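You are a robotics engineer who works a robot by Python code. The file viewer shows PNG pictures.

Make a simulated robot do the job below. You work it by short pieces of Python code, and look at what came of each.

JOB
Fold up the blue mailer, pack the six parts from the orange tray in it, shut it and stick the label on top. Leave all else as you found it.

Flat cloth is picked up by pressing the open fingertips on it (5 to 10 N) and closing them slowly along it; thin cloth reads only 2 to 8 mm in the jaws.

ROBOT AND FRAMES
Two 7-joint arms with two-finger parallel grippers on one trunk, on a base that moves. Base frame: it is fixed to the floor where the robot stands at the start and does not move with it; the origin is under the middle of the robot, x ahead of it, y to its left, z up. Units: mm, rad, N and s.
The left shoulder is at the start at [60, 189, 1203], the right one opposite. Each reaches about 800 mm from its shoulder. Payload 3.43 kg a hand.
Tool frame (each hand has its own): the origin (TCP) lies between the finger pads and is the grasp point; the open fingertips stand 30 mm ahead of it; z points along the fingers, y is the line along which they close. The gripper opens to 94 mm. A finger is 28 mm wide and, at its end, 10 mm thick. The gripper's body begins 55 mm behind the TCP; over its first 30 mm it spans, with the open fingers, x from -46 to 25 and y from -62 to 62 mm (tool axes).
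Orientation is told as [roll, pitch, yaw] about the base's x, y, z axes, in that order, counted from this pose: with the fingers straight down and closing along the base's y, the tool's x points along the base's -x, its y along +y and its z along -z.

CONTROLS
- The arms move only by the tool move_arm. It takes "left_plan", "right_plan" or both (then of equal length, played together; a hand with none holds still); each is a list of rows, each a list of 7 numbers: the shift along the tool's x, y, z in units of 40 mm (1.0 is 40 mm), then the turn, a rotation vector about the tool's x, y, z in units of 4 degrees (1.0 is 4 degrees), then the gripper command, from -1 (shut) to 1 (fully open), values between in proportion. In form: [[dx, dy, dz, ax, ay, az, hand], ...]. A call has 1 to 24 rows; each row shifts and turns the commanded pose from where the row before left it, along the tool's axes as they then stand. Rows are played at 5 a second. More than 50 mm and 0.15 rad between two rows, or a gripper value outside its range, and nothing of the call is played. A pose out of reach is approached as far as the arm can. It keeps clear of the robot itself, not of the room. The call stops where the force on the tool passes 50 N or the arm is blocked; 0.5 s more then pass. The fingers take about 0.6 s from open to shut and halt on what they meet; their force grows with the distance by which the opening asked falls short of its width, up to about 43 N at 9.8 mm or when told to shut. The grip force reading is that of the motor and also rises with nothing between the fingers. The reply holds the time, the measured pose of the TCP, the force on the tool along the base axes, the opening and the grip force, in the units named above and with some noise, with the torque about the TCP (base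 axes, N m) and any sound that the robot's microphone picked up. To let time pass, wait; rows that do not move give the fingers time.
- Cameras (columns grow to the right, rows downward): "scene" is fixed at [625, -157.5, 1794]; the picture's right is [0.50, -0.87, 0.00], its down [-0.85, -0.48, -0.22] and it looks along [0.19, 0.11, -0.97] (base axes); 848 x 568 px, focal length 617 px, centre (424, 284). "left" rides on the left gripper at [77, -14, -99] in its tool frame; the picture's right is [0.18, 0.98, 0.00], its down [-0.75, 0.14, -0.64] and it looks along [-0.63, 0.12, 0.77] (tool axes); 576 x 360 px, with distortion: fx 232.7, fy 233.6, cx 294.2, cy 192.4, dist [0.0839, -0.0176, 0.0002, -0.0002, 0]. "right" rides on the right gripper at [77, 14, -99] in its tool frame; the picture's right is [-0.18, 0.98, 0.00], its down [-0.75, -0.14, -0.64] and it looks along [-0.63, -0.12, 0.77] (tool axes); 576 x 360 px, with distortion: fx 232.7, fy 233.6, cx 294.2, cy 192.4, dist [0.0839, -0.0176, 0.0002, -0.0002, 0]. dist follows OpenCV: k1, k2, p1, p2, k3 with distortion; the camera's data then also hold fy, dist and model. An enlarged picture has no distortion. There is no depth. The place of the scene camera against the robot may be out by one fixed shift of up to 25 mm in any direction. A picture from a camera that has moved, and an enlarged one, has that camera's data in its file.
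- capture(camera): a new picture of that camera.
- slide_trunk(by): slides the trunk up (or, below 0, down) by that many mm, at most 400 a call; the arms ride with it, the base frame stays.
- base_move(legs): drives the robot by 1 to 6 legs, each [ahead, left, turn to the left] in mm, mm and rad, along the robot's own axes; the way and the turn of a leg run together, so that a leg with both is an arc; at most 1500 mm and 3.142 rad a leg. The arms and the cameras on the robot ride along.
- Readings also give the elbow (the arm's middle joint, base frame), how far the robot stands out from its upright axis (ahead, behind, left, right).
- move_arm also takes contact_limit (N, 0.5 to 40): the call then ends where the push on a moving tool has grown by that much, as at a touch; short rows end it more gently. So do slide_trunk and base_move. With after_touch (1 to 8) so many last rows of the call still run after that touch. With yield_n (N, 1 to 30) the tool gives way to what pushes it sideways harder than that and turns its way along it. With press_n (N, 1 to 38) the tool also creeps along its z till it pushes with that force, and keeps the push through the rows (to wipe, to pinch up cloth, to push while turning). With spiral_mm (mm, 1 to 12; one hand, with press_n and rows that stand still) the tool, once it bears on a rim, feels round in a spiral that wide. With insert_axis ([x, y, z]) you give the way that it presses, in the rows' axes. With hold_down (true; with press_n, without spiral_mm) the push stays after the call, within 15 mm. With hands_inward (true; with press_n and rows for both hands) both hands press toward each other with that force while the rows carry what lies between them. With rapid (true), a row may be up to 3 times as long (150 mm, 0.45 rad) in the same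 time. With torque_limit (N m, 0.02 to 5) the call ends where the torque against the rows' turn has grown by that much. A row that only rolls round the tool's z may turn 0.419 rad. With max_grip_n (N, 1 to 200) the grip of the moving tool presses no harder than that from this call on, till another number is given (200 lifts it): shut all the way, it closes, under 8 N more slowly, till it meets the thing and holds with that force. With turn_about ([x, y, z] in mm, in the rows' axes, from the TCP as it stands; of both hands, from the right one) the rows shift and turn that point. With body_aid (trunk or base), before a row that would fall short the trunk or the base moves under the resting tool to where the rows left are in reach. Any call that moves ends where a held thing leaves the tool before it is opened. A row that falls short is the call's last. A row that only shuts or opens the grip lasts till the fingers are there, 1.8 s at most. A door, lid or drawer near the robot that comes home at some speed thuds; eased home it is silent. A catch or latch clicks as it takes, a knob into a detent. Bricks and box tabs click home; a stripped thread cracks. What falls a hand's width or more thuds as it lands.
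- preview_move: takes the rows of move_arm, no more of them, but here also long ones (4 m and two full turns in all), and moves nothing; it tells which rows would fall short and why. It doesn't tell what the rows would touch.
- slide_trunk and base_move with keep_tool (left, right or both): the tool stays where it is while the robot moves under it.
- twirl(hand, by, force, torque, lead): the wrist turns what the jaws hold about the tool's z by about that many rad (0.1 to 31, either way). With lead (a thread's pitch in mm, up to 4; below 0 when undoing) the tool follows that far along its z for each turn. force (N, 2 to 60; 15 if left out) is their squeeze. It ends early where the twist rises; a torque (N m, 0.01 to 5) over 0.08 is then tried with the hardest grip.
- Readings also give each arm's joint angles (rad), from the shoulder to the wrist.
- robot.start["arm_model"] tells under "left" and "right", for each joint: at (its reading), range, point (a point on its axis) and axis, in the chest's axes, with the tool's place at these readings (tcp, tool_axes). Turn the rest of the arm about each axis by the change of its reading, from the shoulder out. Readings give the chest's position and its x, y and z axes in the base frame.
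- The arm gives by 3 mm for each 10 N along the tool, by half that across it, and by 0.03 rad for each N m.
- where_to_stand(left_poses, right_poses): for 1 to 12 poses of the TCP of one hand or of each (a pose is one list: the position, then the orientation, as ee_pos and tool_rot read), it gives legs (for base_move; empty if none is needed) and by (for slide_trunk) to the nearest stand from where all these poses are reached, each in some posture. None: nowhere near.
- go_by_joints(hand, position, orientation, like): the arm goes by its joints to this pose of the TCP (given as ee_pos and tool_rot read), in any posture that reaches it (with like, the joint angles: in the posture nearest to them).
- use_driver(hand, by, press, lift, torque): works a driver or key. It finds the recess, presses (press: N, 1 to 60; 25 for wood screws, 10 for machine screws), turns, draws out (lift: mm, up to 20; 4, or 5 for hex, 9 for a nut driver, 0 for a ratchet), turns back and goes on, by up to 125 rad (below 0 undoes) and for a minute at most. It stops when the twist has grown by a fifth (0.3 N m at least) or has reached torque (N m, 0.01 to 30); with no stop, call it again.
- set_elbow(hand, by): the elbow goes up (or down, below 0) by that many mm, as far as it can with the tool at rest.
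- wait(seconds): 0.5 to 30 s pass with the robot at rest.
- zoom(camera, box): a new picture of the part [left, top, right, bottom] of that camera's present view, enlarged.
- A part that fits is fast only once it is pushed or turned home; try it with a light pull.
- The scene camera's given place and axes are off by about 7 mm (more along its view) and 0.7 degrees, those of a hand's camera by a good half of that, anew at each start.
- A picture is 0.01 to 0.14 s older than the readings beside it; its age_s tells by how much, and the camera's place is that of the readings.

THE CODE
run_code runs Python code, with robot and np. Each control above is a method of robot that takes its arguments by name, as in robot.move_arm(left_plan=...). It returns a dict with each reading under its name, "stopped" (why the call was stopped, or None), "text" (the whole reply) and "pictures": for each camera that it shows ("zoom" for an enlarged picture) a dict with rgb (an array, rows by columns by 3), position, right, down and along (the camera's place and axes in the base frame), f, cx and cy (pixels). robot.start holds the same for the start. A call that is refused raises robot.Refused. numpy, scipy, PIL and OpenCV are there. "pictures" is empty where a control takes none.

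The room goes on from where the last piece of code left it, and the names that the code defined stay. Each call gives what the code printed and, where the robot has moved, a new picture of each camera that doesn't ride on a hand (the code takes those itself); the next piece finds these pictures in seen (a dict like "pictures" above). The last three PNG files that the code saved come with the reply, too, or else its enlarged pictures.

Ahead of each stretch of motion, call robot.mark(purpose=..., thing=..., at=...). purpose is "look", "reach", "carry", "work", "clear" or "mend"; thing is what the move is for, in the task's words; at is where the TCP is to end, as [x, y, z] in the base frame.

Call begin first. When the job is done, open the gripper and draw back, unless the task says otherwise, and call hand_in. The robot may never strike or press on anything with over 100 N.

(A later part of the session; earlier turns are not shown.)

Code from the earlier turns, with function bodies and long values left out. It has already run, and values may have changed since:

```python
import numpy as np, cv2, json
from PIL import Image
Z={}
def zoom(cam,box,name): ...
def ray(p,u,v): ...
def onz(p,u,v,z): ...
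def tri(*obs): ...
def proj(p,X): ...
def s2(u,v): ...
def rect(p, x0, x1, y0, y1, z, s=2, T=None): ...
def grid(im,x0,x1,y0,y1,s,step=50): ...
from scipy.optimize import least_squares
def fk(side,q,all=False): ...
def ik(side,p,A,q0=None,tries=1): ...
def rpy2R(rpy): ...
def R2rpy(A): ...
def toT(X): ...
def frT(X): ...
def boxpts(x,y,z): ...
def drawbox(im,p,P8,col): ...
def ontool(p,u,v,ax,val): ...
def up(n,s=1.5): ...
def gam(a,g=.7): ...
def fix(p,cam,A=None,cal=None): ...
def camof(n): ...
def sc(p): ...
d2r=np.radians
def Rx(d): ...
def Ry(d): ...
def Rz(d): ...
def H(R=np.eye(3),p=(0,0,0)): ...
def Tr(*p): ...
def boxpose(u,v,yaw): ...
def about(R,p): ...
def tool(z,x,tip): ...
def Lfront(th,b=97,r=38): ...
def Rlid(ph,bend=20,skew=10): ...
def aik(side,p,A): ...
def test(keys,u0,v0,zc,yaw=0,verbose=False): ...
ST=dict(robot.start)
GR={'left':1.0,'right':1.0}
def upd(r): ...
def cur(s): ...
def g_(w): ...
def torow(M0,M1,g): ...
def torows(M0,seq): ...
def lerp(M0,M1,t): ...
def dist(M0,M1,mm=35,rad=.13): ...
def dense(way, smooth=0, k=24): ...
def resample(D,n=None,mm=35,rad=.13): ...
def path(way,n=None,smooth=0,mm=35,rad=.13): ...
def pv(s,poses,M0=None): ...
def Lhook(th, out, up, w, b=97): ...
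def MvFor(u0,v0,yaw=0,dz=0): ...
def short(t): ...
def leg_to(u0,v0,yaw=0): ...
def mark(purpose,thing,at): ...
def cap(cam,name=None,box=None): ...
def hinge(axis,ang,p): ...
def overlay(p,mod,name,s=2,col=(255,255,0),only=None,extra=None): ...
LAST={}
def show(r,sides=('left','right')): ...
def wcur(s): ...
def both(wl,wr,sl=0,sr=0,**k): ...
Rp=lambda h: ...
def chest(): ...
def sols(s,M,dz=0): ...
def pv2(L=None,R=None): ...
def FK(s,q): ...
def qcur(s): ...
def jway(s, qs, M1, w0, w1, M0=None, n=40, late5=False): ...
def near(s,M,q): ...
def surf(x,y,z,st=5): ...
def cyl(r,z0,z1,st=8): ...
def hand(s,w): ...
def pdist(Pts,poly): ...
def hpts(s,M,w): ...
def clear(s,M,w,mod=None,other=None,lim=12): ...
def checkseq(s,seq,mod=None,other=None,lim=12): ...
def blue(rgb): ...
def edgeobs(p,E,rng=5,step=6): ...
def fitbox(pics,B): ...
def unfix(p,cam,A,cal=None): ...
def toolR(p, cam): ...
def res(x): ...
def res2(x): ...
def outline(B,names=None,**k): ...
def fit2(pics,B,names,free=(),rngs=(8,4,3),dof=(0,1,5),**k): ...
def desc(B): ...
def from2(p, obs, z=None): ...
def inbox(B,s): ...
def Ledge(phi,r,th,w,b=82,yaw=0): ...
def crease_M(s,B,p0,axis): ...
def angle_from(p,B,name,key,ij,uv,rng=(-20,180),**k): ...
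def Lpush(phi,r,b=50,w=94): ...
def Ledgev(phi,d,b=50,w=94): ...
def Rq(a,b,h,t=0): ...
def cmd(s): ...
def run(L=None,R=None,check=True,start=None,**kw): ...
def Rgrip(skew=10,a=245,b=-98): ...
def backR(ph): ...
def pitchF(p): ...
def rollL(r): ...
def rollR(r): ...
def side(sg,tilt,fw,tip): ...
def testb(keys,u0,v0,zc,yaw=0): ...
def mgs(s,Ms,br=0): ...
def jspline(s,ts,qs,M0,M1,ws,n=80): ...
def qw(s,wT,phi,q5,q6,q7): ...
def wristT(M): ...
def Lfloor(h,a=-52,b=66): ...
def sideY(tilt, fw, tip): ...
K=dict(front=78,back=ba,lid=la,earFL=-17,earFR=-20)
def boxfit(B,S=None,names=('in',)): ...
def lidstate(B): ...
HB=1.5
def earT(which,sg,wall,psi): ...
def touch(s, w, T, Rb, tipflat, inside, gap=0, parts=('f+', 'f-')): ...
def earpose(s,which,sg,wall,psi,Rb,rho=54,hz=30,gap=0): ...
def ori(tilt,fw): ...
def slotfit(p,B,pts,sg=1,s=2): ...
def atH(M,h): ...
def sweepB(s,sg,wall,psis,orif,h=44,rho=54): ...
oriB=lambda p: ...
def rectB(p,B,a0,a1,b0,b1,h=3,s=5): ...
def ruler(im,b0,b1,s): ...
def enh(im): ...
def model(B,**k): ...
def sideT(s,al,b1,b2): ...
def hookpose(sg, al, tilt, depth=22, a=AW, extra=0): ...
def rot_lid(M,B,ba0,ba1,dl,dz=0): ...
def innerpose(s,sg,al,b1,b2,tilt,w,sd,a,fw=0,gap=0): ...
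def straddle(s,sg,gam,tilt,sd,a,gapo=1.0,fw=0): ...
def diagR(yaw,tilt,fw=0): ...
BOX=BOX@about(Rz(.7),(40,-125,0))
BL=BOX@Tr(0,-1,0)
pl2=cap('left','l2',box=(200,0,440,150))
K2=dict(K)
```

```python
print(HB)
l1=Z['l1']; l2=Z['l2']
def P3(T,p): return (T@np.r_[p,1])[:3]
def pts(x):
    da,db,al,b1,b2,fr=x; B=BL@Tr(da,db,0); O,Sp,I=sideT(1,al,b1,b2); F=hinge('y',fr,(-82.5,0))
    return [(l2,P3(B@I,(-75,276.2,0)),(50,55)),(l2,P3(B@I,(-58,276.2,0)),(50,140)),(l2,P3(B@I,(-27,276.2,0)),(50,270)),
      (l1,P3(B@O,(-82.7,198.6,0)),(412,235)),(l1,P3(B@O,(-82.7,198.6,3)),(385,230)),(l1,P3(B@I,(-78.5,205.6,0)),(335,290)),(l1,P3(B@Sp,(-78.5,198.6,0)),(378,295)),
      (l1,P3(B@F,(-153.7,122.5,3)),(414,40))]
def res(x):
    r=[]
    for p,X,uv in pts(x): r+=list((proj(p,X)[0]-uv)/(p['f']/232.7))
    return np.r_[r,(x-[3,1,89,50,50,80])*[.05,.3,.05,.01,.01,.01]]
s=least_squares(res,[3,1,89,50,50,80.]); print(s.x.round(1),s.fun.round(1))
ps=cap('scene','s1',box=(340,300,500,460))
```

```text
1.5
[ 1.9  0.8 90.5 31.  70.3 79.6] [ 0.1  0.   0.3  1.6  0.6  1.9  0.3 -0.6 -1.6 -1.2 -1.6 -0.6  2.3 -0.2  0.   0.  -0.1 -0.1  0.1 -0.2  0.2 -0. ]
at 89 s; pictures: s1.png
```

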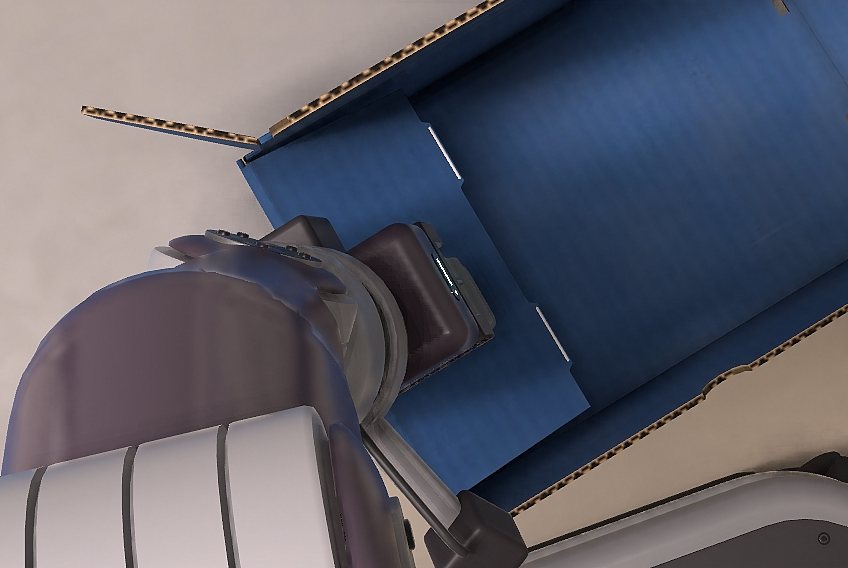

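```python
Bn=BL@Tr(1.9,.8,0)
print(lidstate(BOX@Tr(1.9,0,0)))
N=inbox(Bn,'left'); w0=ST['left_gripper_width']; print(w0)
C0=P3(N,(-14,-w0/2,30)); print('corner',C0.round(1), 'in wall frame',P3(np.linalg.inv(sideT(1,90.5,31,70.3)[2]),C0).round(1))
def Gori(psi,lean,lb):
    # psi: turn of the jaws; lean: top toward the outer finger; lb: top toward +b (extra)
    return Rx(-lb)@Rz(psi)@side(1,lean,0,(0,0,0))[:3,:3]
def Gpose(C,Rb,w): return H(Rb,np.array(C)-Rb@np.array([-14,-w/2,30]))
def Cw(gam_,b1,sd,a,al=90,dz=0): return P3(sideT(1,al,b1,gam_-b1)[2],(a,205.6+sd,dz))
q=qcur('left'); print(q)
for psi,lean,lb,gm,b1,w in[(0,13,0,101,31,50),(20,10,2,104,33,62),(40,8,2,108,35,82),(56,6,0,112,38,94),(60,6,0,115,40,78),(65,6,-2,135,55,72),(70,6,-4,155,68,66),(75,6,-5,178,80,64)]:
    M=Bn@Gpose(Cw(gm,b1,46,-22*min(1,psi/30)),Gori(psi,lean,lb),w); q=near('left',M,q); print(psi,q.round(2),mgs('left',[M],1),mgs('left',[M],-1),wristT(M).round())
print([j['range'] for j in robot.start['arm_model']['left']['joints']] if 'joints' in robot.start['arm_model']['left'] else robot.start['arm_model']['left'].keys())
```

```text
back 89.7 len 71.7 lid 97.4 yaw -4.7
(np.float64(89.72703926420635), np.float64(7.680140664047613))
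50.4
corner [-0.2 78.  71.4] in wall frame [ -0.2 249.9   1.4]
[-0.108  0.604  0.234  2.157  1.079  0.257 -0.761]
0 [-0.12  0.51  0.37  2.11  1.27  0.23 -0.93] [0.64] [0.59] [ 19. -17. 296.]
20 [-0.19  0.29  0.7   2.04  1.68  0.16 -0.92] [0.55] [0.55] [-17. -31. 294.]
40 [-0.29  0.15  0.88  2.    1.93  0.09 -0.73] [0.48] [0.48] [-41. -51. 293.]
56 [-0.4   0.24  0.75  2.05  0.1  -0.01  1.48] [0.32] [0.29] [-44. -79. 293.]
60 [-0.41  0.36  0.6   2.11  0.26 -0.04  1.41] [0.37] [0.26] [-37. -85. 291.]
65 [-0.43  0.54  0.41  2.2   0.5  -0.1   1.28] [0.43] [0.37] [-35. -92. 277.]
70 [-0.44  0.67  0.26  2.27  0.63 -0.15  1.23] [0.47] [0.57] [-32. -94. 266.]
75 [-0.41  0.67  0.3   2.25  0.68 -0.17  1.24] [0.51] [0.63] [-33. -86. 259.]
dict_keys(['at', 'range', 'point', 'axis', 'slides', 'tcp', 'tool_axes'])
at 89 s; pictures: none, as the robot has not moved
```

```python
def Gori(psi,lb,fw=0): return side(1,lb,fw,(0,0,0))[:3,:3]@Rz(-psi)
for lb,fw in[(14,-2),(16,0),(16,-2),(18,0)]:
    q=qcur('left'); print(lb,fw)
    for psi,gm,b1,w in[(20,104,33,62),(40,108,35,82),(56,112,38,94),(60,115,40,78),(65,135,55,72),(70,155,68,66)]:
        M=Bn@Gpose(Cw(gm,b1,44.5,-24*min(1,psi/30),dz=1),Gori(psi,lb,fw),w); q=near('left',M,q); print(psi,q.round(2),mgs('left',[M],1),wristT(M).round(),(np.linalg.inv(Bn)@M)[:3,1].round(2))
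print(robot.start['arm_model']['left']['range'])
```

```text
14 -2
20 [-0.12  0.46  0.46  2.13  1.39  0.25 -0.71] [0.6] [  1. -15. 293.] [-0.34  0.91 -0.22]
40 [-0.15  0.41  0.53  2.16  1.63  0.24 -0.57] [0.55] [-20. -21. 291.] [-0.64  0.75 -0.16]
56 [-0.19  0.41  0.53  2.19  1.77  0.24 -0.4 ] [0.53] [-28. -29. 290.] [-0.83  0.55 -0.11]
60 [-0.2   0.48  0.43  2.22  1.78  0.24 -0.33] [0.56] [-21. -34. 289.] [-0.87  0.49 -0.09]
65 [-0.19  0.5   0.48  2.17  1.86  0.25 -0.34] [0.59] [-19. -31. 276.] [-0.91  0.42 -0.07]
70 [-0.16  0.53  0.49  2.15  1.93  0.26 -0.35] [0.62] [-18. -23. 266.] [-0.94  0.34 -0.05]
16 0
20 [-0.1   0.36  0.62  2.07  1.56  0.27 -0.89] [0.57] [ -9.  -9. 289.] [-0.34  0.9  -0.26]
40 [-0.13  0.31  0.69  2.1   1.77  0.27 -0.73] [0.52] [-29. -15. 287.] [-0.64  0.74 -0.21]
56 [-0.17  0.31  0.68  2.13  1.9   0.27 -0.54] [0.53] [-37. -24. 286.] [-0.83  0.54 -0.15]
60 [-0.19  0.37  0.6   2.15  1.91  0.27 -0.47] [0.53] [-30. -28. 285.] [-0.87  0.48 -0.14]
65 [-0.18  0.4   0.64  2.1   1.98  0.28 -0.47] [0.56] [-28. -25. 273.] [-0.91  0.41 -0.12]
70 [-0.14  0.44  0.65  2.09  2.03  0.29 -0.46] [0.59] [-27. -17. 263.] [-0.94  0.33 -0.09]
16 -2
20 [-0.09  0.43  0.52  2.1   1.43  0.28 -0.78] [0.58] [ -1.  -8. 290.] [-0.34  0.91 -0.25]
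40 [-0.12  0.37  0.6   2.13  1.64  0.28 -0.61] [0.54] [-21. -13. 288.] [-0.64  0.74 -0.19]
56 [-0.16  0.37  0.59  2.16  1.76  0.28 -0.42] [0.53] [-30. -22. 287.] [-0.83  0.55 -0.13]
60 [-0.18  0.44  0.5   2.18  1.78  0.28 -0.35] [0.55] [-22. -27. 286.] [-0.87  0.49 -0.11]
65 [-0.16  0.47  0.55  2.14  1.85  0.28 -0.35] [0.58] [-21. -23. 274.] [-0.91  0.41 -0.09]
70 [-0.13  0.5   0.55  2.12  1.9   0.29 -0.35] [0.6] [-20. -15. 264.] [-0.94  0.34 -0.06]
18 0
20 [-0.08  0.34  0.68  2.04  1.57  0.3  -0.92] [0.58] [-10.  -2. 286.] [-0.34  0.89 -0.29]
40 [-0.11  0.29  0.74  2.07  1.76  0.3  -0.74] [0.54] [-31.  -8. 283.] [-0.64  0.73 -0.24]
56 [-0.14  0.29  0.74  2.1   1.87  0.31 -0.55] [0.51] [-39. -16. 283.] [-0.83  0.53 -0.17]
60 [-0.16  0.34  0.66  2.12  1.89  0.31 -0.48] [0.54] [-32. -21. 283.] [-0.87  0.48 -0.15]
65 [-0.15  0.37  0.7   2.08  1.95  0.32 -0.46] [0.58] [-30. -18. 270.] [-0.91  0.4  -0.13]
70 [-0.11  0.41  0.7   2.06  1.99  0.33 -0.45] [0.6] [-29. -10. 261.] [-0.94  0.33 -0.11]
[[-2.25147, 2.25147], [-0.31416, 2.70526], [-0.45379, 1.65806], [0.03491, 2.56563], [-2.86234, 2.86234], [-2.00713, 0.95993], [-3.00197, 3.00197]]
at 89 s; pictures: none, as the robot has not moved
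```

```python
def wneed(C,Rb,fr,gap=1.5):
    for w in np.arange(30,100,.5):
        M=Gpose(C,Rb,w); F=hand('left',w)['f+']@M[:3,:3].T+M[:3,3]; F=F[F[:,2]<76]
        af=-82.5-(np.minimum(F[:,2],72)-1.5)/np.tan(d2r(fr))-1.5
        bad=((F[:,1]<127.2+gap)&(F[:,0]>-82.7-gap))|((F[:,1]<124+gap)&(F[:,0]>af-gap)&(F[:,2]<73))
        if not bad.any(): return w
    return 100
seq=[];
st=[(0,-5,101.5),(2,-11,102),(5,-17,103),(10,-22,104),(16,-25,105),(23,-25,106),(30,-25,107),(37,-25,108),(44,-25,109),(51,-25,110),(57,-25,111)]
for i,(psi,aC,gm) in enumerate(st):
    t=min(1,(i+1)/5); Rb=Gori(psi,13+t,-3+2*t); C=Cw(gm,31+(gm-101)*.5,44.3,aC,90.5,1.4+t*.5)
    wn=wneed(C,Rb,79.6); w=min(94,max(wn+(0 if psi<20 else 3),50.4)) if psi<44 else 94
    seq.append((Bn@Gpose(C,Rb,w),g_(w))); print(psi,wn,w,C.round(1))
Rr=[(Tr(0,0,-min(3,1.5*(i+1)))@LAST['right'],GR['right']) for i in range(len(seq))]
print(GR); print(np.round(torows(cmd('left'),seq),2))
K2.update(spL=33,inL=73,front=79.6,back=89,lid=8)
checkseq('left',seq,model(Bn,**K2),('right',cur('right'),6),lim=5)
```

```text
0 52.5 52.5 [-5.  78.  71.1]
2 53.0 53.0 [-11.   78.1  70.6]
5 54.5 54.5 [-17.   78.3  69.8]
10 57.5 57.5 [-22.   78.4  68.9]
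16 62.0 62.0 [-25.   78.6  68. ]
23 68.0 71.0 [-25.   78.8  67.2]
30 73.5 76.5 [-25.   79.   66.5]
37 80.0 83.0 [-25.   79.2  65.7]
44 83.0 94 [-25.   79.4  64.9]
51 84.0 94 [-25.   79.6  64.2]
57 85.0 94 [-25.   79.8  63.4]
{'left': -0.34208167766843034, 'right': -1}
[[ 0.13  0.03  0.02  0.14 -0.06 -0.12  0.12]
 [ 0.18  0.    0.02  0.05 -0.1  -0.5   0.13]
 [ 0.19  0.02  0.03  0.06 -0.09 -0.75  0.16]
 [ 0.19  0.03  0.03  0.06 -0.09 -1.25  0.22]
 [ 0.16  0.04  0.03  0.07 -0.08 -1.5   0.32]
 [ 0.1   0.07  0.02  0.   -0.   -1.75  0.51]
 [ 0.11  0.03  0.02 -0.   -0.   -1.75  0.63]
 [ 0.12  0.04  0.02 -0.    0.   -1.75  0.77]
 [ 0.13  0.09  0.02  0.   -0.   -1.75  1.  ]
 [ 0.13 -0.04  0.02  0.   -0.   -1.75  1.  ]
 [ 0.11 -0.04  0.02  0.    0.   -1.5   1.  ]]
left 0 {'f+/outL': 4.4, 'f-/inL': 4.2}
left 1 {'f+/outL': 4.2, 'f-/inL': 3.7}
left 2 {'f+/outL': 4.1, 'f-/inL': 2.8}
left 3 {'f+/outL': 4.1, 'f-/inL': 1.9}
left 4 {'f+/outL': 4.3, 'f-/inL': 1.0}
left 5 {'f-/inL': 0.2}
left 6 {'f-/inL': 0.2}
left 7 {'f-/inL': 0.4}
left 8 {'f-/inL': 0.1}
left 9 {'f-/inL': 0.1}
left 10 {'f-/inL': 0.0}
at 89 s; pictures: none, as the robot has not moved
```

```python
ws=[54,54,54,58,63,70,77,84,89,94,94]; seq=[]
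for i,(psi,aC,gm) in enumerate(st):
    t=min(1,(i+1)/5); Rb=Gori(psi,13+t,-3+2*t); C=Cw(gm,31+(gm-101)*.5,44.3,aC,90.5,1.4+t*.5)
    seq.append((Bn@Gpose(C,Rb,ws[i]),g_(ws[i])))
mark('work','blue mailer: hold the front wall upright for the left side fold',seq[-1][0])
r=run(L=seq,R=Rr,start=['right'],contact_limit=20)
pl=cap('left','l1'); ps=cap('scene','s1',box=(340,300,520,480))
K2.update(spL=36,inL=75,outL=90.5); overlay(pl,model(Bn,**K2),'o1',only=('front','earFL','outL','spL','inL'))
```

```text
t 92.3 stopped None ["left joints allow a turn about the tool's z of: [3.84, -3.84]", "right joints allow a turn about the tool's z of: [2.618, -3.665]", 'stops so far: 2, the hardest at 67 N']
left T [-25.8 -81.6  91.3] err [ 0.1 -1.   1.3] 0.7deg F [ 2.2 -2.8  2.7] M [-0.11 -0.2  -0.11] w 94.0 1.3 q [-0.21  0.36  0.59  2.17  1.9   0.24 -0.49]
right T [ 159.2 -275.8  158.3] err [0.7 0.5 6.1] 2.2deg F [ 1.8  1.  23.5] M [ 0.58 -0.29 -0.03] w 6.5 42.8 q [ 0.25  1.16  0.72  0.61 -1.82 -1.9   0.49]
at 92 s; pictures: scene, l1.png, s1.png, o1.png
```

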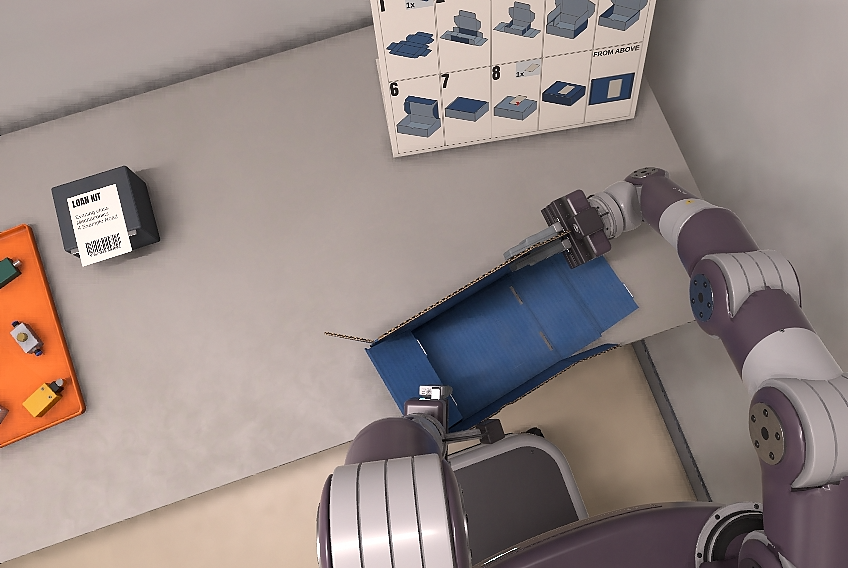

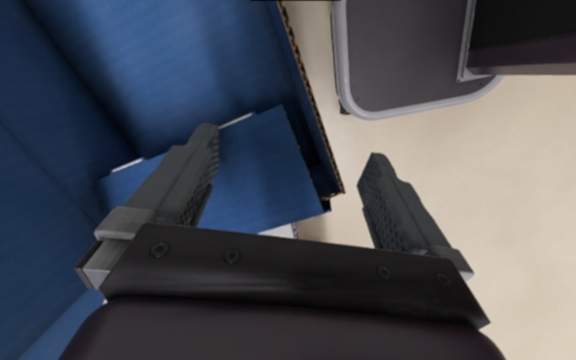

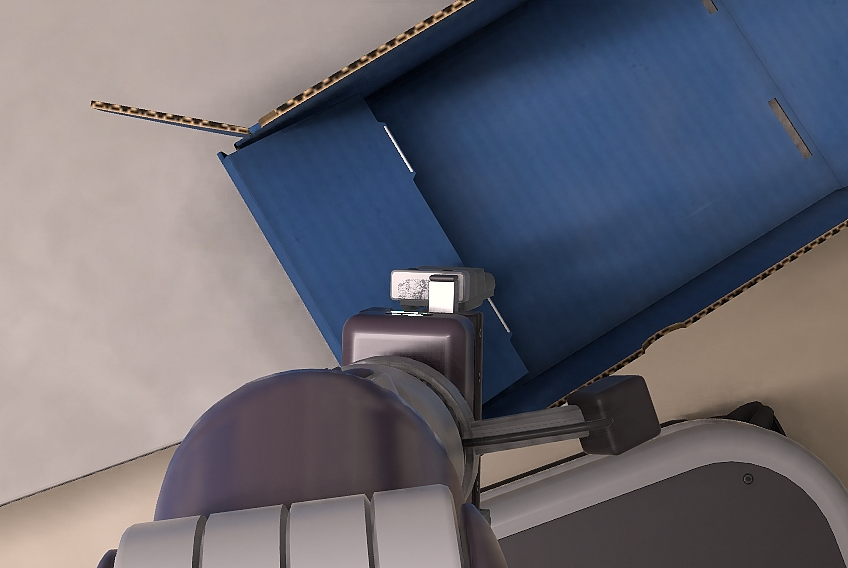

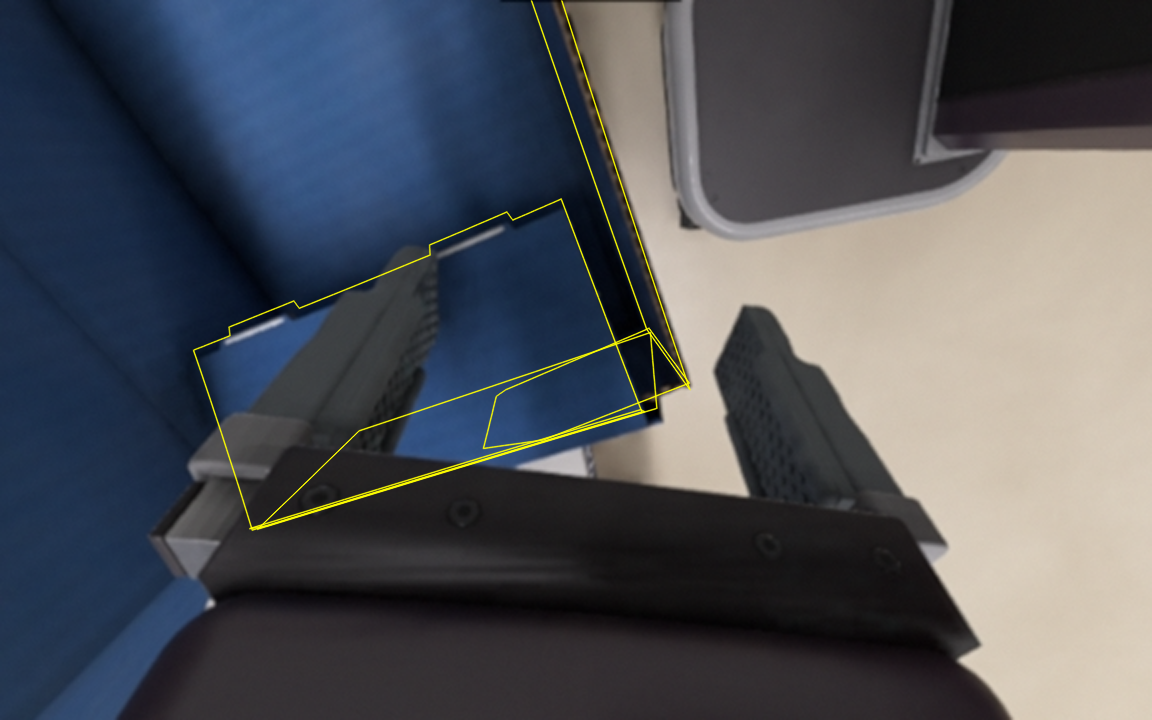

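```python
pl=cap('left','l2',box=(260,130,420,230)); pl3=cap('left','l3',box=(80,60,340,222))
print(pl['rgb'].shape,pl3['rgb'].shape)
```

```text
(358, 576, 3) (358, 576, 3)
at 92 s; pictures: l2.png, l3.png
```

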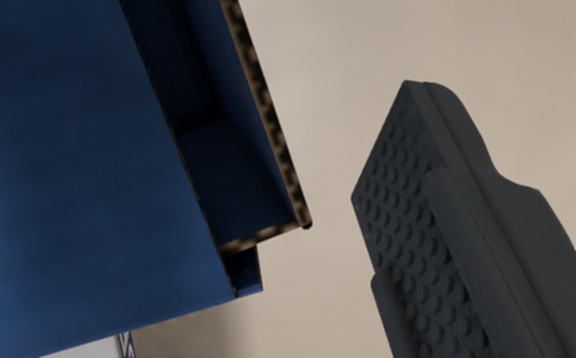

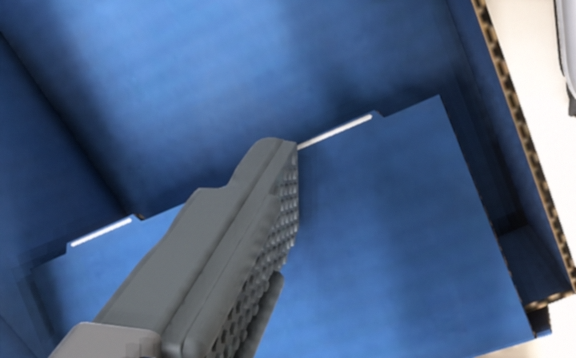

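```python
l2=Z['l2']; l3=Z['l3']; s1=Z['s1']
def mkB(B,x): return B@H(Rz(x[2]),(x[0],x[1],0))
N=cur('left'); w0=ST['left_gripper_width']; Cworld=P3(N,(-14,-w0/2,30))
def pts(x):
    B=mkB(Bn,x); al,b1,b2,fr=x[3:]; O,Sp,I=sideT(1,al,b1,b2); F=hinge('y',fr,(-82.5,0))
    return [(l3,P3(B@I,(-75,276.2,0)),(440,96)),(l3,P3(B@I,(75,276.2,0)),(30,270)),(l2,P3(B@O,(-82.7,198.6,0)),(262,291)),(l2,P3(B@I,(-78.5,205.6,0)),(236,294)),
      (l2,P3(B@F,(-153.7,122.5,3)),(298,224)),(l2,P3(B@F,(-153.7,0,3)),None),(l2,P3(B,(-81,121,3)),(221,117)),
      (s1,P3(B,(-26.3,-119.2,2)),(773,101)),(s1,P3(B,(-60,-119.2,2)),(807,157)),(s1,P3(B@I,(-75,276.2,0)),(528,373)),(s1,P3(B@I,(75,276.2,0)),(364,97)),(s1,P3(B@O,(82.7,198.6,0)),(219,154))]
def res(x):
    r=[]
    for p,X,uv in pts(x):
        if uv is None: continue
        d=(X-p['position'])@p['along']; r+=list((proj(p,X)[0]-uv)*d/p['f']*(.5 if p is s1 else 1))
    B=mkB(Bn,x); c=P3(np.linalg.inv(B@sideT(1,*x[3:6])[2]),Cworld)
    return np.r_[r,(c[2]-1.5)*.7]
s=least_squares(res,[0,0,0,86,35,75,80.]); print(s.x.round(1),s.fun.round(1)); x=s.x
B2=mkB(Bn,x); print(desc(B2)); print(P3(np.linalg.inv(B2),Cworld).round(1),P3(np.linalg.inv(B2@sideT(1,*x[3:6])[2]),Cworld).round(1))
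K2.update(outL=x[3],spL=x[4],inL=x[5],front=x[6]); overlay(l2,model(B2,**K2),'o1',only=('front','earFL','outL','spL','inL')); print(lidstate(B2))
```

```text
[-1.2 -1.5 -0.2 86.1 28.7 83.4 80.8] [ 0.1  0.2  0.  -0.9  0.4  0.3 -0.1  1.   0.2  0.6  1.7 -1.  -0.4 -0.7  0.3 -0.4 -0.2 -1.2 -0.6 -1.6  0.  -0.9 -0.1]
(array([  64.1, -166. ,    0. ]), array([ 0. ,  0. , 11.8]))
[-23.8  80.5  65.3] [-23.8 255.3   1.3]
back 88.5 len 71.6 lid 97.7 yaw -4.4
(np.float64(88.54296255540524), np.float64(9.12360444366712))
at 92 s; pictures: o1.png
```

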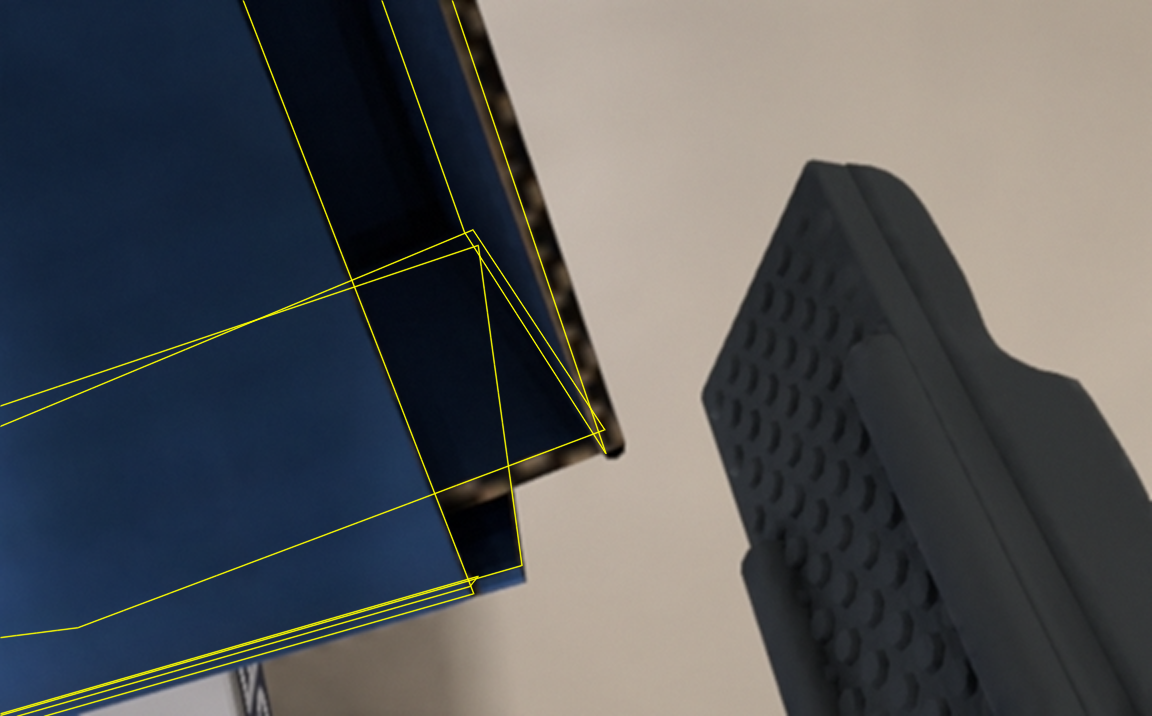

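```python
def wfront(C,Rb,fr):
    for w in np.arange(94,30,-.25):
        M=Gpose(C,Rb,w); g=np.array([(x_,w/2,z_) for x_ in np.linspace(-14,14,29) for z_ in np.linspace(-20,30,26)]); F=g@M[:3,:3].T+M[:3,3]
        af=-82.5-(F[:,2]-1.5)/np.tan(d2r(fr))-1.5
        cr=np.hypot(F[:,0]-(af+2),F[:,1]-122)<2
        bad=(((F[:,1]<122)&(F[:,0]>af))|cr)&(F[:,2]<72.5)
        if bad.any(): return w,g[bad][0].round(),F[bad][0].round(1)
seq=[]
st=[(57,112,29,87.5,82),(56,113,30,89,85),(55,115,31,90,88),(55,123,34,90,88.5),(57,132,38,90,88.5),(60,141,42,90,88.5),(63,150,46,90,88.5)]
for psi,gm,b1,al,fr in st:
    Rb=Gori(psi,14,-1); C=Cw(gm,b1,49.7,-23.8,al,1.3); o=wfront(C,Rb,fr); print(gm,C.round(1),o); seq.append((B2@Gpose(C,Rb,o[0]),g_(o[0])))
print(np.round(torows(cmd('left'),seq),2)); print(mgs('left',[m for m,g in seq],1))
```

```text
112 [-23.8  78.8  64.2] (np.float64(81.0), array([-14.,  40.,  24.]), array([-91.6, 123.4,  60.5]))
113 [-23.8  77.4  62.1] (np.float64(78.75), array([-14.,  39.,  18.]), array([-88.9, 123.3,  64.1]))
115 [-23.8  77.   59.6] (np.float64(76.0), array([-14.,  38.,  16.]), array([-85.8, 122.9,  63.6]))
123 [-23.8  80.   53.3] (np.float64(74.75), array([-14.,  37.,  26.]), array([-85. , 122.8,  47.8]))
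132 [-23.8  84.3  46.8] (np.float64(72.5), array([-14.,  36.,  30.]), array([-84.6, 122.9,  38.3]))
141 [-23.8  89.6  41.1] (np.float64(69.5), array([-14.,  35.,  30.]), array([-84. , 123.5,  33.7]))
150 [-23.8  95.6  36.3] (np.float64(66.75), array([-11.,  33.,  30.]), array([-84.6, 122.7,  30.6]))
[[ 0.02 -0.19  0.02 -0.17  0.05  0.11  0.72]
 [ 0.   -0.03  0.06  0.   -0.    0.25  0.68]
 [-0.02 -0.03  0.06  0.    0.    0.25  0.62]
 [-0.09  0.05  0.13  0.    0.   -0.    0.59]
 [-0.09  0.04  0.13  0.    0.   -0.5   0.54]
 [-0.09  0.03  0.11  0.    0.   -0.75  0.48]
 [-0.11  0.03  0.08  0.   -0.   -0.75  0.42]]
[0.53, 0.54, 0.56, 0.58, 0.6, 0.6, 0.61]
at 92 s; pictures: none, as the robot has not moved
```

```python
st=[(57,112,29,86.5,90.5),(57,112,29,87.2,87),(56.5,112.5,29,88,83.5),(56,113.5,30,89,80),(55,116,31,90,76.5),(55,127,36,90,73.4),(58,138,41,90,70.3),(63,150,46,90,66.8)]
seq=[(B2@Gpose(Cw(gm,b1,49.7,-23.8,al,1.3),Gori(psi,14,-1),w),g_(w)) for psi,gm,b1,al,w in st]
mark('work','blue mailer: roll the left inner wall over the ears',seq[-1][0])
r=run(L=seq,start='last',contact_limit=18)
print(r['text'][-300:])
pl=cap('left','l1'); ps=cap('scene','s1',box=(340,300,520,480)); pl2=cap('left','l2',box=(220,80,420,205))
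```

```text
t 94.8 stopped None ["left joints allow a turn about the tool's z of: [3.84, -3.84]", 'stops so far: 2, the hardest at 67 N']
left T [-14.9 -75.7  64.1] err [ 0.8 -1.  -1.3] 0.2deg F [ 0.5 -2.1  1. ] M [-0.08 -0.06 -0.05] w 67.2 0.8 q [-0.18  0.44  0.64  2.07  1.94  0.25 -0.47]
4]
trunk travel left (down, up): [-741.0, 249.0]
robot x, y, heading: [508.4, -482.4, 0.852]
stands out: [576.0, 261.0, 264.0, 351.0]
chest position: [509.1, -479.8, 1169.3]
chest axes: [[0.6554, 0.7553, -0.0003], [-0.7553, 0.6554, 0.0002], [0.0004, 0.0001, 1.0]]
stops so far: 2, the hardest at 67 N
at 95 s; pictures: scene, l1.png, s1.png, l2.png
```

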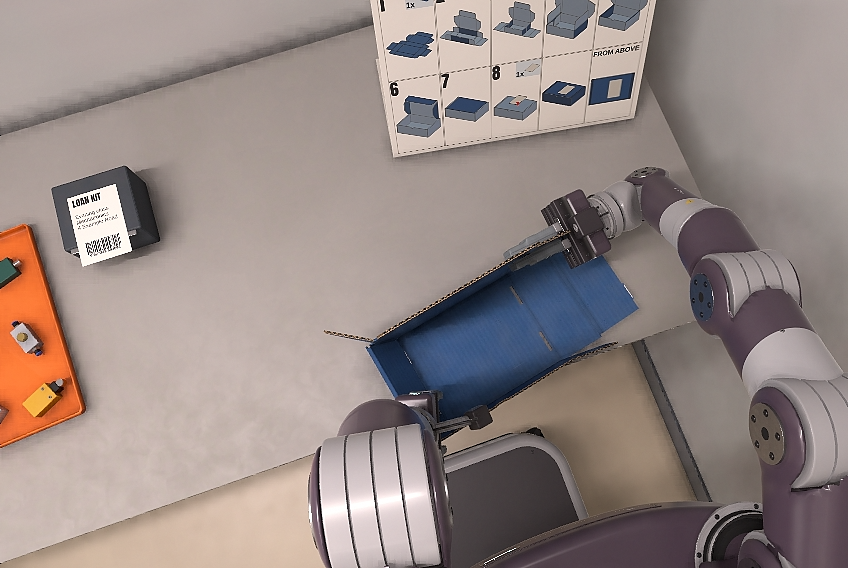

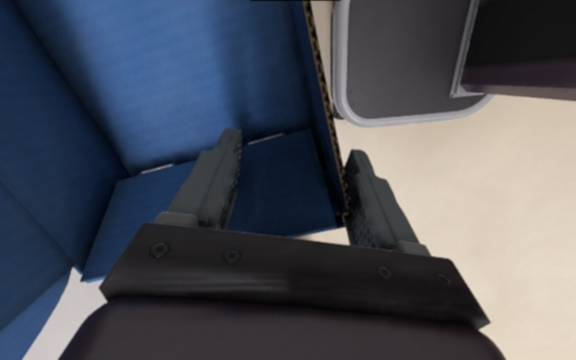

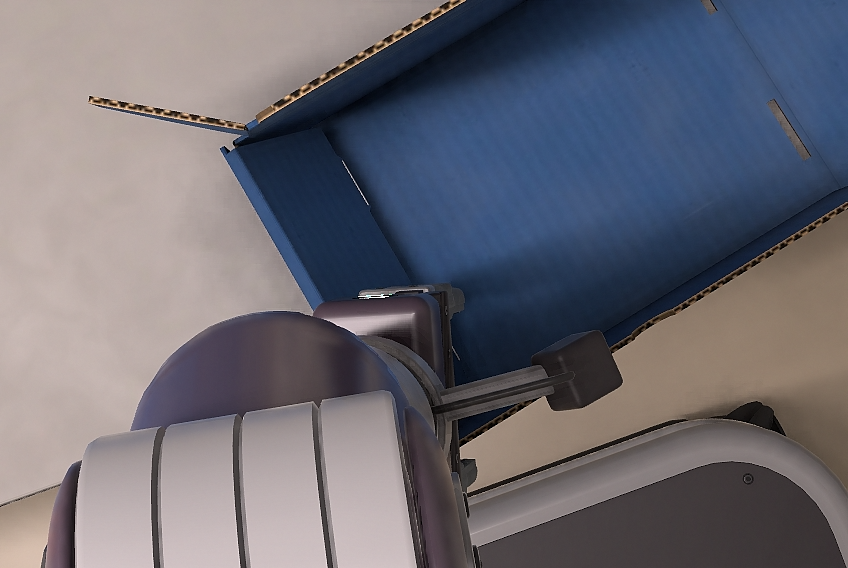

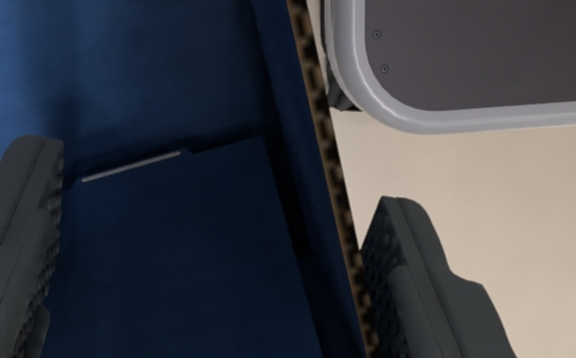

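```python
a=cap('left','l3',box=(290,180,386,240)); b=cap('left','l4',box=(50,160,260,291)); c=cap('scene','s2',box=(375,325,435,365))
for n in('l3','l4'): Image.fromarray(cv2.resize(gam(Z[n]['rgb'],.55),None,fx=1.5,fy=1.5,interpolation=cv2.INTER_CUBIC)).save(n+'g.png')
Image.fromarray(gam(c['rgb'],.7)).save('s2g.png')
```

```text
at 95 s; pictures: l3g.png, l4g.png, s2g.png
```

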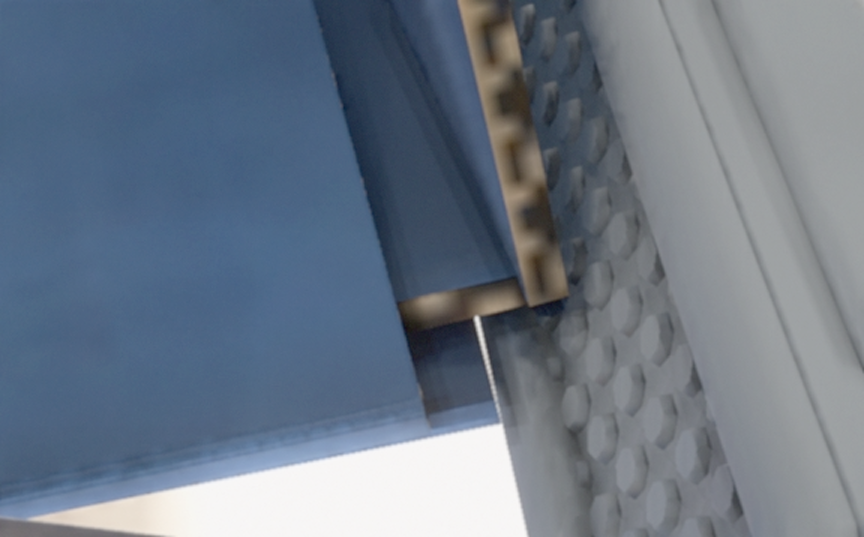

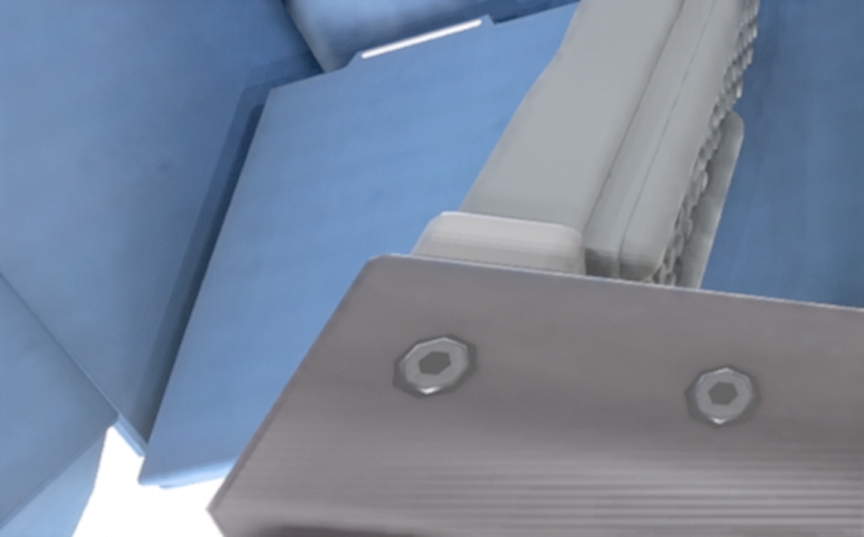

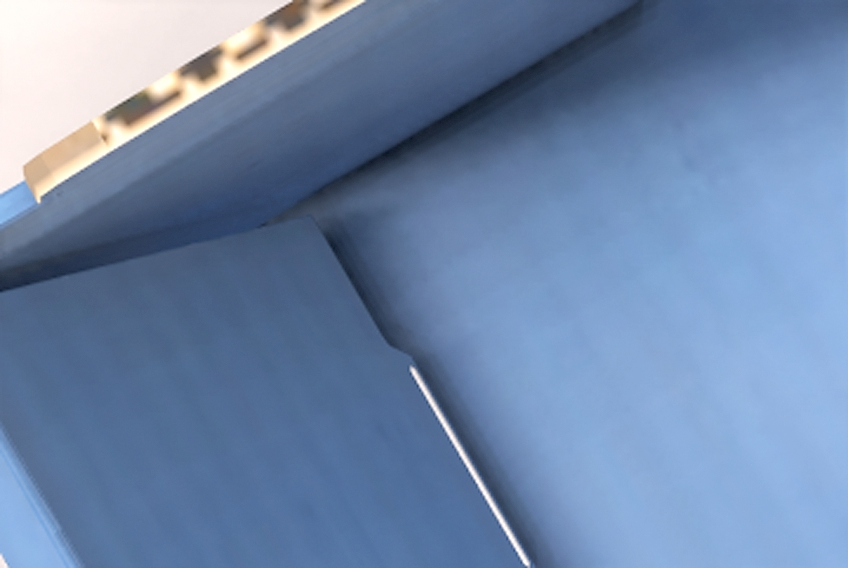

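```python
l2=Z['l2']; l3=Z['l3']; l4=Z['l4']; s1=Z['s1']; s2=Z['s2']
N=cur('left'); w0=ST['left_gripper_width']; Cworld=P3(N,(-14,-w0/2,30))
k15=lambda u,v:((u+.5)/1.5-.5,(v+.5)/1.5-.5)
def pts(x):
    B=mkB(B2,x); al,b1,b2,fr=x[3:]; O,Sp,I=sideT(1,al,b1,b2); F=hinge('y',fr,(-82.5,0))
    return [(l2,P3(B@I,(-75,276.2,0)),(262,135)),(l4,P3(B@I,(75,276.2,0)),k15(272,90)),(l3,P3(B@O,(-82.7,198.6,1)),k15(498,422)),(l3,P3(B@I,(-78.5,205.6,0)),k15(418,385)),(l4,P3(B@I,(78.5,205.6,0)),k15(140,478)),
      (l3,P3(B@F,(-153.7,122.5,3)),k15(527,305)),(l3,P3(B@F,(-153.7,122.5,0)),k15(567,296)),
      (s1,P3(B,(-26.3,-119.2,2)),(773,101)),(s1,P3(B,(-60,-119.2,2)),(806,158)),(s2,P3(B@I,(75,276.2,0)),(311,216)),(s1,P3(B@O,(82.7,198.6,0)),(222,150))]
def res(x):
    r=[]
    for p,X,uv in pts(x):
        d=(X-p['position'])@p['along']; r+=list((proj(p,X)[0]-uv)*d/p['f']*(.5 if p is s1 or p is s2 else 1))
    B=mkB(B2,x); c=P3(np.linalg.inv(B@sideT(1,*x[3:6])[2]),Cworld)
    return np.r_[r,(c[2]-1.3)*.7]
s=least_squares(res,[0,0,0,88,45,105,88.]); print(s.x.round(1),s.fun.round(1)); x=s.x
B3=mkB(B2,x); print(desc(B3)); print(P3(np.linalg.inv(B3),Cworld).round(1),P3(np.linalg.inv(B3@sideT(1,*x[3:6])[2]),Cworld).round(1))
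K2.update(outL=x[3],spL=x[4],inL=x[5],front=x[6]); overlay(Z['l1'],model(B3,**K2),'o1',only=('front','outL','spL','inL')); print(lidstate(B3))
```

```text
[  1.2   0.7  -0.3  87.7  45.2 102.5  86.6] [ 0.2  0.5  0.7 -0.8  0.4 -0.2  0.5  1.   0.1 -0.4 -0.3  0.1  0.3 -0.1 -0.9 -0.7  0.  -0.6  0.4 -1.1 -0.4 -1.2  0.3]
(array([  65.1, -165.1,    0. ]), array([ 0. ,  0. , 11.5]))
[-24.7  93.6  35.2] [-24.7 259.2   1.8]
back 89.2 len 71.3 lid 97.4 yaw -4.1
(np.float64(89.21257797568586), np.float64(8.152641530073268))
at 95 s; pictures: o1.png
```

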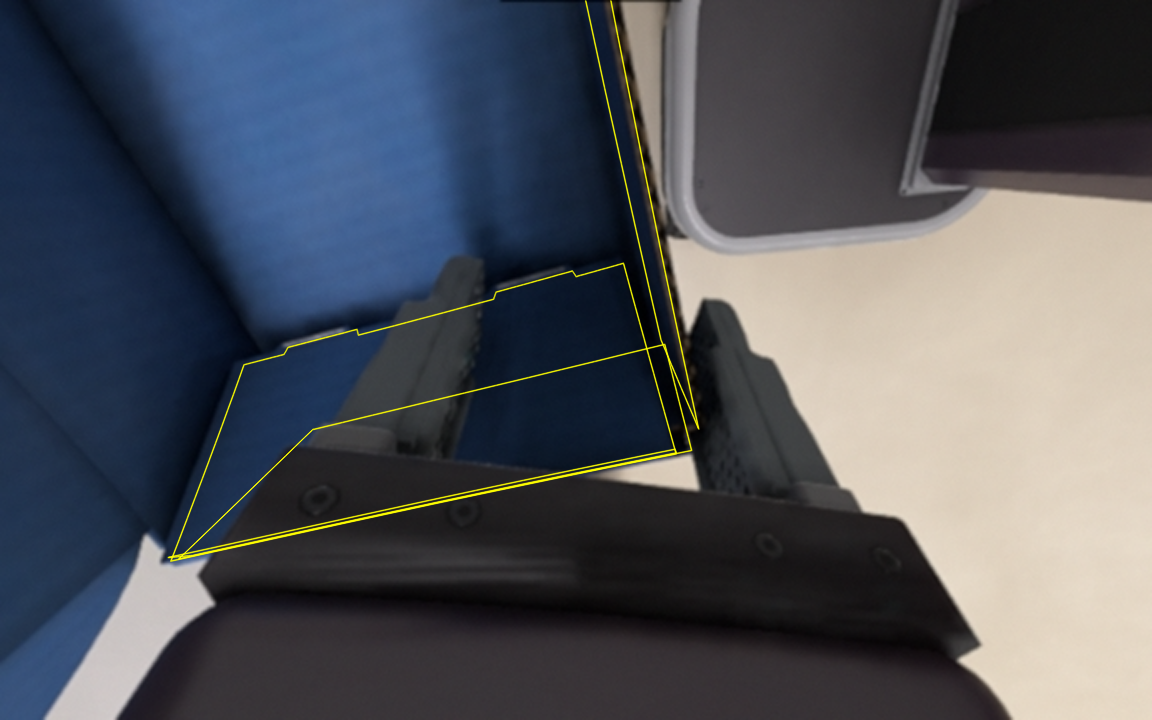

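```python
def wfront(C,Rb,fr):
    g0=np.array([(x_,0,z_) for x_ in np.linspace(-14,14,29) for z_ in np.linspace(-40,30,36)]); g0[:,1]=-1.5*(g0[:,2]<18)
    for w in np.arange(94,30,-.25):
        M=Gpose(C,Rb,w); g=g0+[0,w/2,0]; F=g@M[:3,:3].T+M[:3,3]
        af=-82.5-(F[:,2]-1.5)/np.tan(d2r(fr))-1.5
        cr=np.hypot(F[:,0]-(af+2),F[:,1]-122)<2
        bad=(((F[:,1]<122)&(F[:,0]>af))|cr)&(F[:,2]<72.5)
        if bad.any(): return w,g[bad][0].round(),F[bad][0].round(1)
print('now',wfront(P3(np.linalg.inv(B3),Cworld),(np.linalg.inv(B3)@cur('left'))[:3,:3],86.6))
q=qcur('left'); S1=[]
for psi,gm,b1,al,lb,fw in[(66,155,49,88.3,11.5,-2.5),(69,162,54,89,9,-4),(72,169,59,89.6,6,-5),(74,175,64,90,3,-6)]:
    Rb=Gori(psi,lb,fw); C=Cw(gm,b1,54,-24.7,al,1.3); o=wfront(C,Rb,87); M=B3@Gpose(C,Rb,o[0]); q=near('left',M,q); print(gm,C.round(1),o,q.round(2)); S1.append((M,g_(o[0])))
for psi,lb,fw,w in[(60,3,-7,70),(45,3,-8,68),(30,2,-9,52),(15,2,-10,34),(0,1,-10,20)]:
    Rb=Gori(psi,lb,fw); M=B3@Gpose(C,Rb,w); q=near('left',M,q); print(psi,wneed(C,Rb,86.6,3),q.round(2)); S1.append((M,g_(w)))
K2.update(outL=90,spL=64,inL=111,back=89,lid=8.2)
checkseq('left',S1,model(B3,**K2),('right',cur('right'),6),lim=12)
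```

```text
now (np.float64(68.5), array([-10.,  33.,  16.]), array([-86.1, 122.9,  43. ]))
155 [-24.7  98.3  31. ] (np.float64(67.0), array([-4., 32., -4.]), array([-87.1, 122.7,  63.4])) [-0.19  0.57  0.47  2.14  1.9   0.21 -0.37]
162 [-24.7 103.6  27.6] (np.float64(67.25), array([ -2.,  32., -12.]), array([-87.3, 123.1,  71.5])) [-0.2   0.65  0.34  2.18  1.75  0.17 -0.15]
169 [-24.7 109.4  25.2] (np.float64(67.5), array([ -1.,  32., -12.]), array([-87.6, 122.3,  71.7])) [-0.23  0.74  0.19  2.24  1.55  0.13  0.12]
175 [-24.7 114.5  23.7] (np.float64(68.0), array([ -1.,  32., -12.]), array([-87.5, 122.9,  72.1])) [-0.25  0.88 -0.06  2.35  1.17  0.1   0.56]
60 67.0 [-0.21  0.85 -0.01  2.33  1.03  0.11  0.42]
45 50.0 [-0.17  0.78  0.15  2.23  0.77  0.14  0.38]
30 34.5 [-0.17  0.75  0.21  2.14  0.47  0.2   0.42]
15 30.0 [-0.16  0.8   0.13  2.14  0.41  0.24  0.21]
0 30.0 [-0.18  0.78  0.18  2.08  0.32  0.26  0.06]
left 0 {'f+/front': 3.3, 'f+/earFL': 2.8, 'f+/outL': 3.2, 'f+/spL': 8.9, 'f+/inL': 11.0, 'f-/spL': 11.2}
left 1 {'f+/front': 3.2, 'f+/earFL': 3.0, 'f+/outL': 5.2, 'f+/spL': 8.9, 'f+/inL': 10.8, 'f-/spL': 7.8, 'f-/inL': 8.8}
left 2 {'f+/front': 3.3, 'f+/earFL': 3.1, 'f+/outL': 5.4, 'f+/spL': 9.1, 'f+/inL': 10.5, 'f-/earFL': 9.1, 'f-/outL': 10.3, 'f-/spL': 4.2, 'f-/inL': 5.4}
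left 3 {'f+/front': 3.4, 'f+/earFL': 3.6, 'f+/outL': 5.7, 'f+/spL': 9.3, 'f+/inL': 10.5, 'f-/earFL': 6.1, 'f-/outL': 7.7, 'f-/spL': 1.8, 'f-/inL': 1.1}
left 4 {'f+/front': 9.6, 'f+/earFL': 9.8, 'f+/outL': 11.1, 'f-/earFL': 6.1, 'f-/outL': 7.8, 'f-/spL': 1.8, 'f-/inL': 1.1}
left 5 {'f-/earFL': 6.1, 'f-/outL': 7.7, 'f-/spL': 1.8, 'f-/inL': 1.1}
left 6 {'f-/earFL': 6.9, 'f-/outL': 8.6, 'f-/spL': 2.8, 'f-/inL': 1.1}
left 7 {'f-/earFL': 6.9, 'f-/outL': 8.6, 'f-/spL': 2.8, 'f-/inL': 1.1}
left 8 {'f+/earFL': 11.9, 'f+/outL': 9.7, 'f+/spL': 10.1, 'f-/earFL': 7.0, 'f-/outL': 9.4, 'f-/spL': 3.6, 'f-/inL': 1.1, 'wrist/tuck': 9.4}
at 95 s; pictures: none, as the robot has not moved
```

```python
way=[(LAST['left'],66.8)]+[(m,66.8) for m,g in S1[:4]]
seq=[]
for (A0,_),(A1,_) in zip(way[:-1],way[1:]): seq+=[(lerp(A0,A1,.5),g_(66.8)),(A1,g_(66.8))]
mark('work','blue mailer: press the left inner wall against the ears',seq[-1][0])
r=run(L=seq,start='last',contact_limit=14)
pl=cap('left','l1'); ps=cap('scene','s1',box=(340,300,520,480)); pl2=cap('left','l2',box=(120,90,380,252)); Image.fromarray(cv2.resize(gam(pl2['rgb'],.55),None,fx=1.5,fy=1.5,interpolation=cv2.INTER_CUBIC)).save('l2.png')
```

```text
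t 97.0 stopped None ["left joints allow a turn about the tool's z of: [4.363, -2.618]", 'stops so far: 2, the hardest at 67 N']
left T [-14.6 -67.7  56.5] err [-0.6 -1.  -1. ] 0.4deg F [ 1.1 -1.6 -0.2] M [-0.09 -0.04 -0.08] w 67.2 0.5 q [-0.25  0.92 -0.15  2.41  1.32  0.09  0.42]
at 97 s; pictures: scene, l1.png, s1.png, l2.png
```

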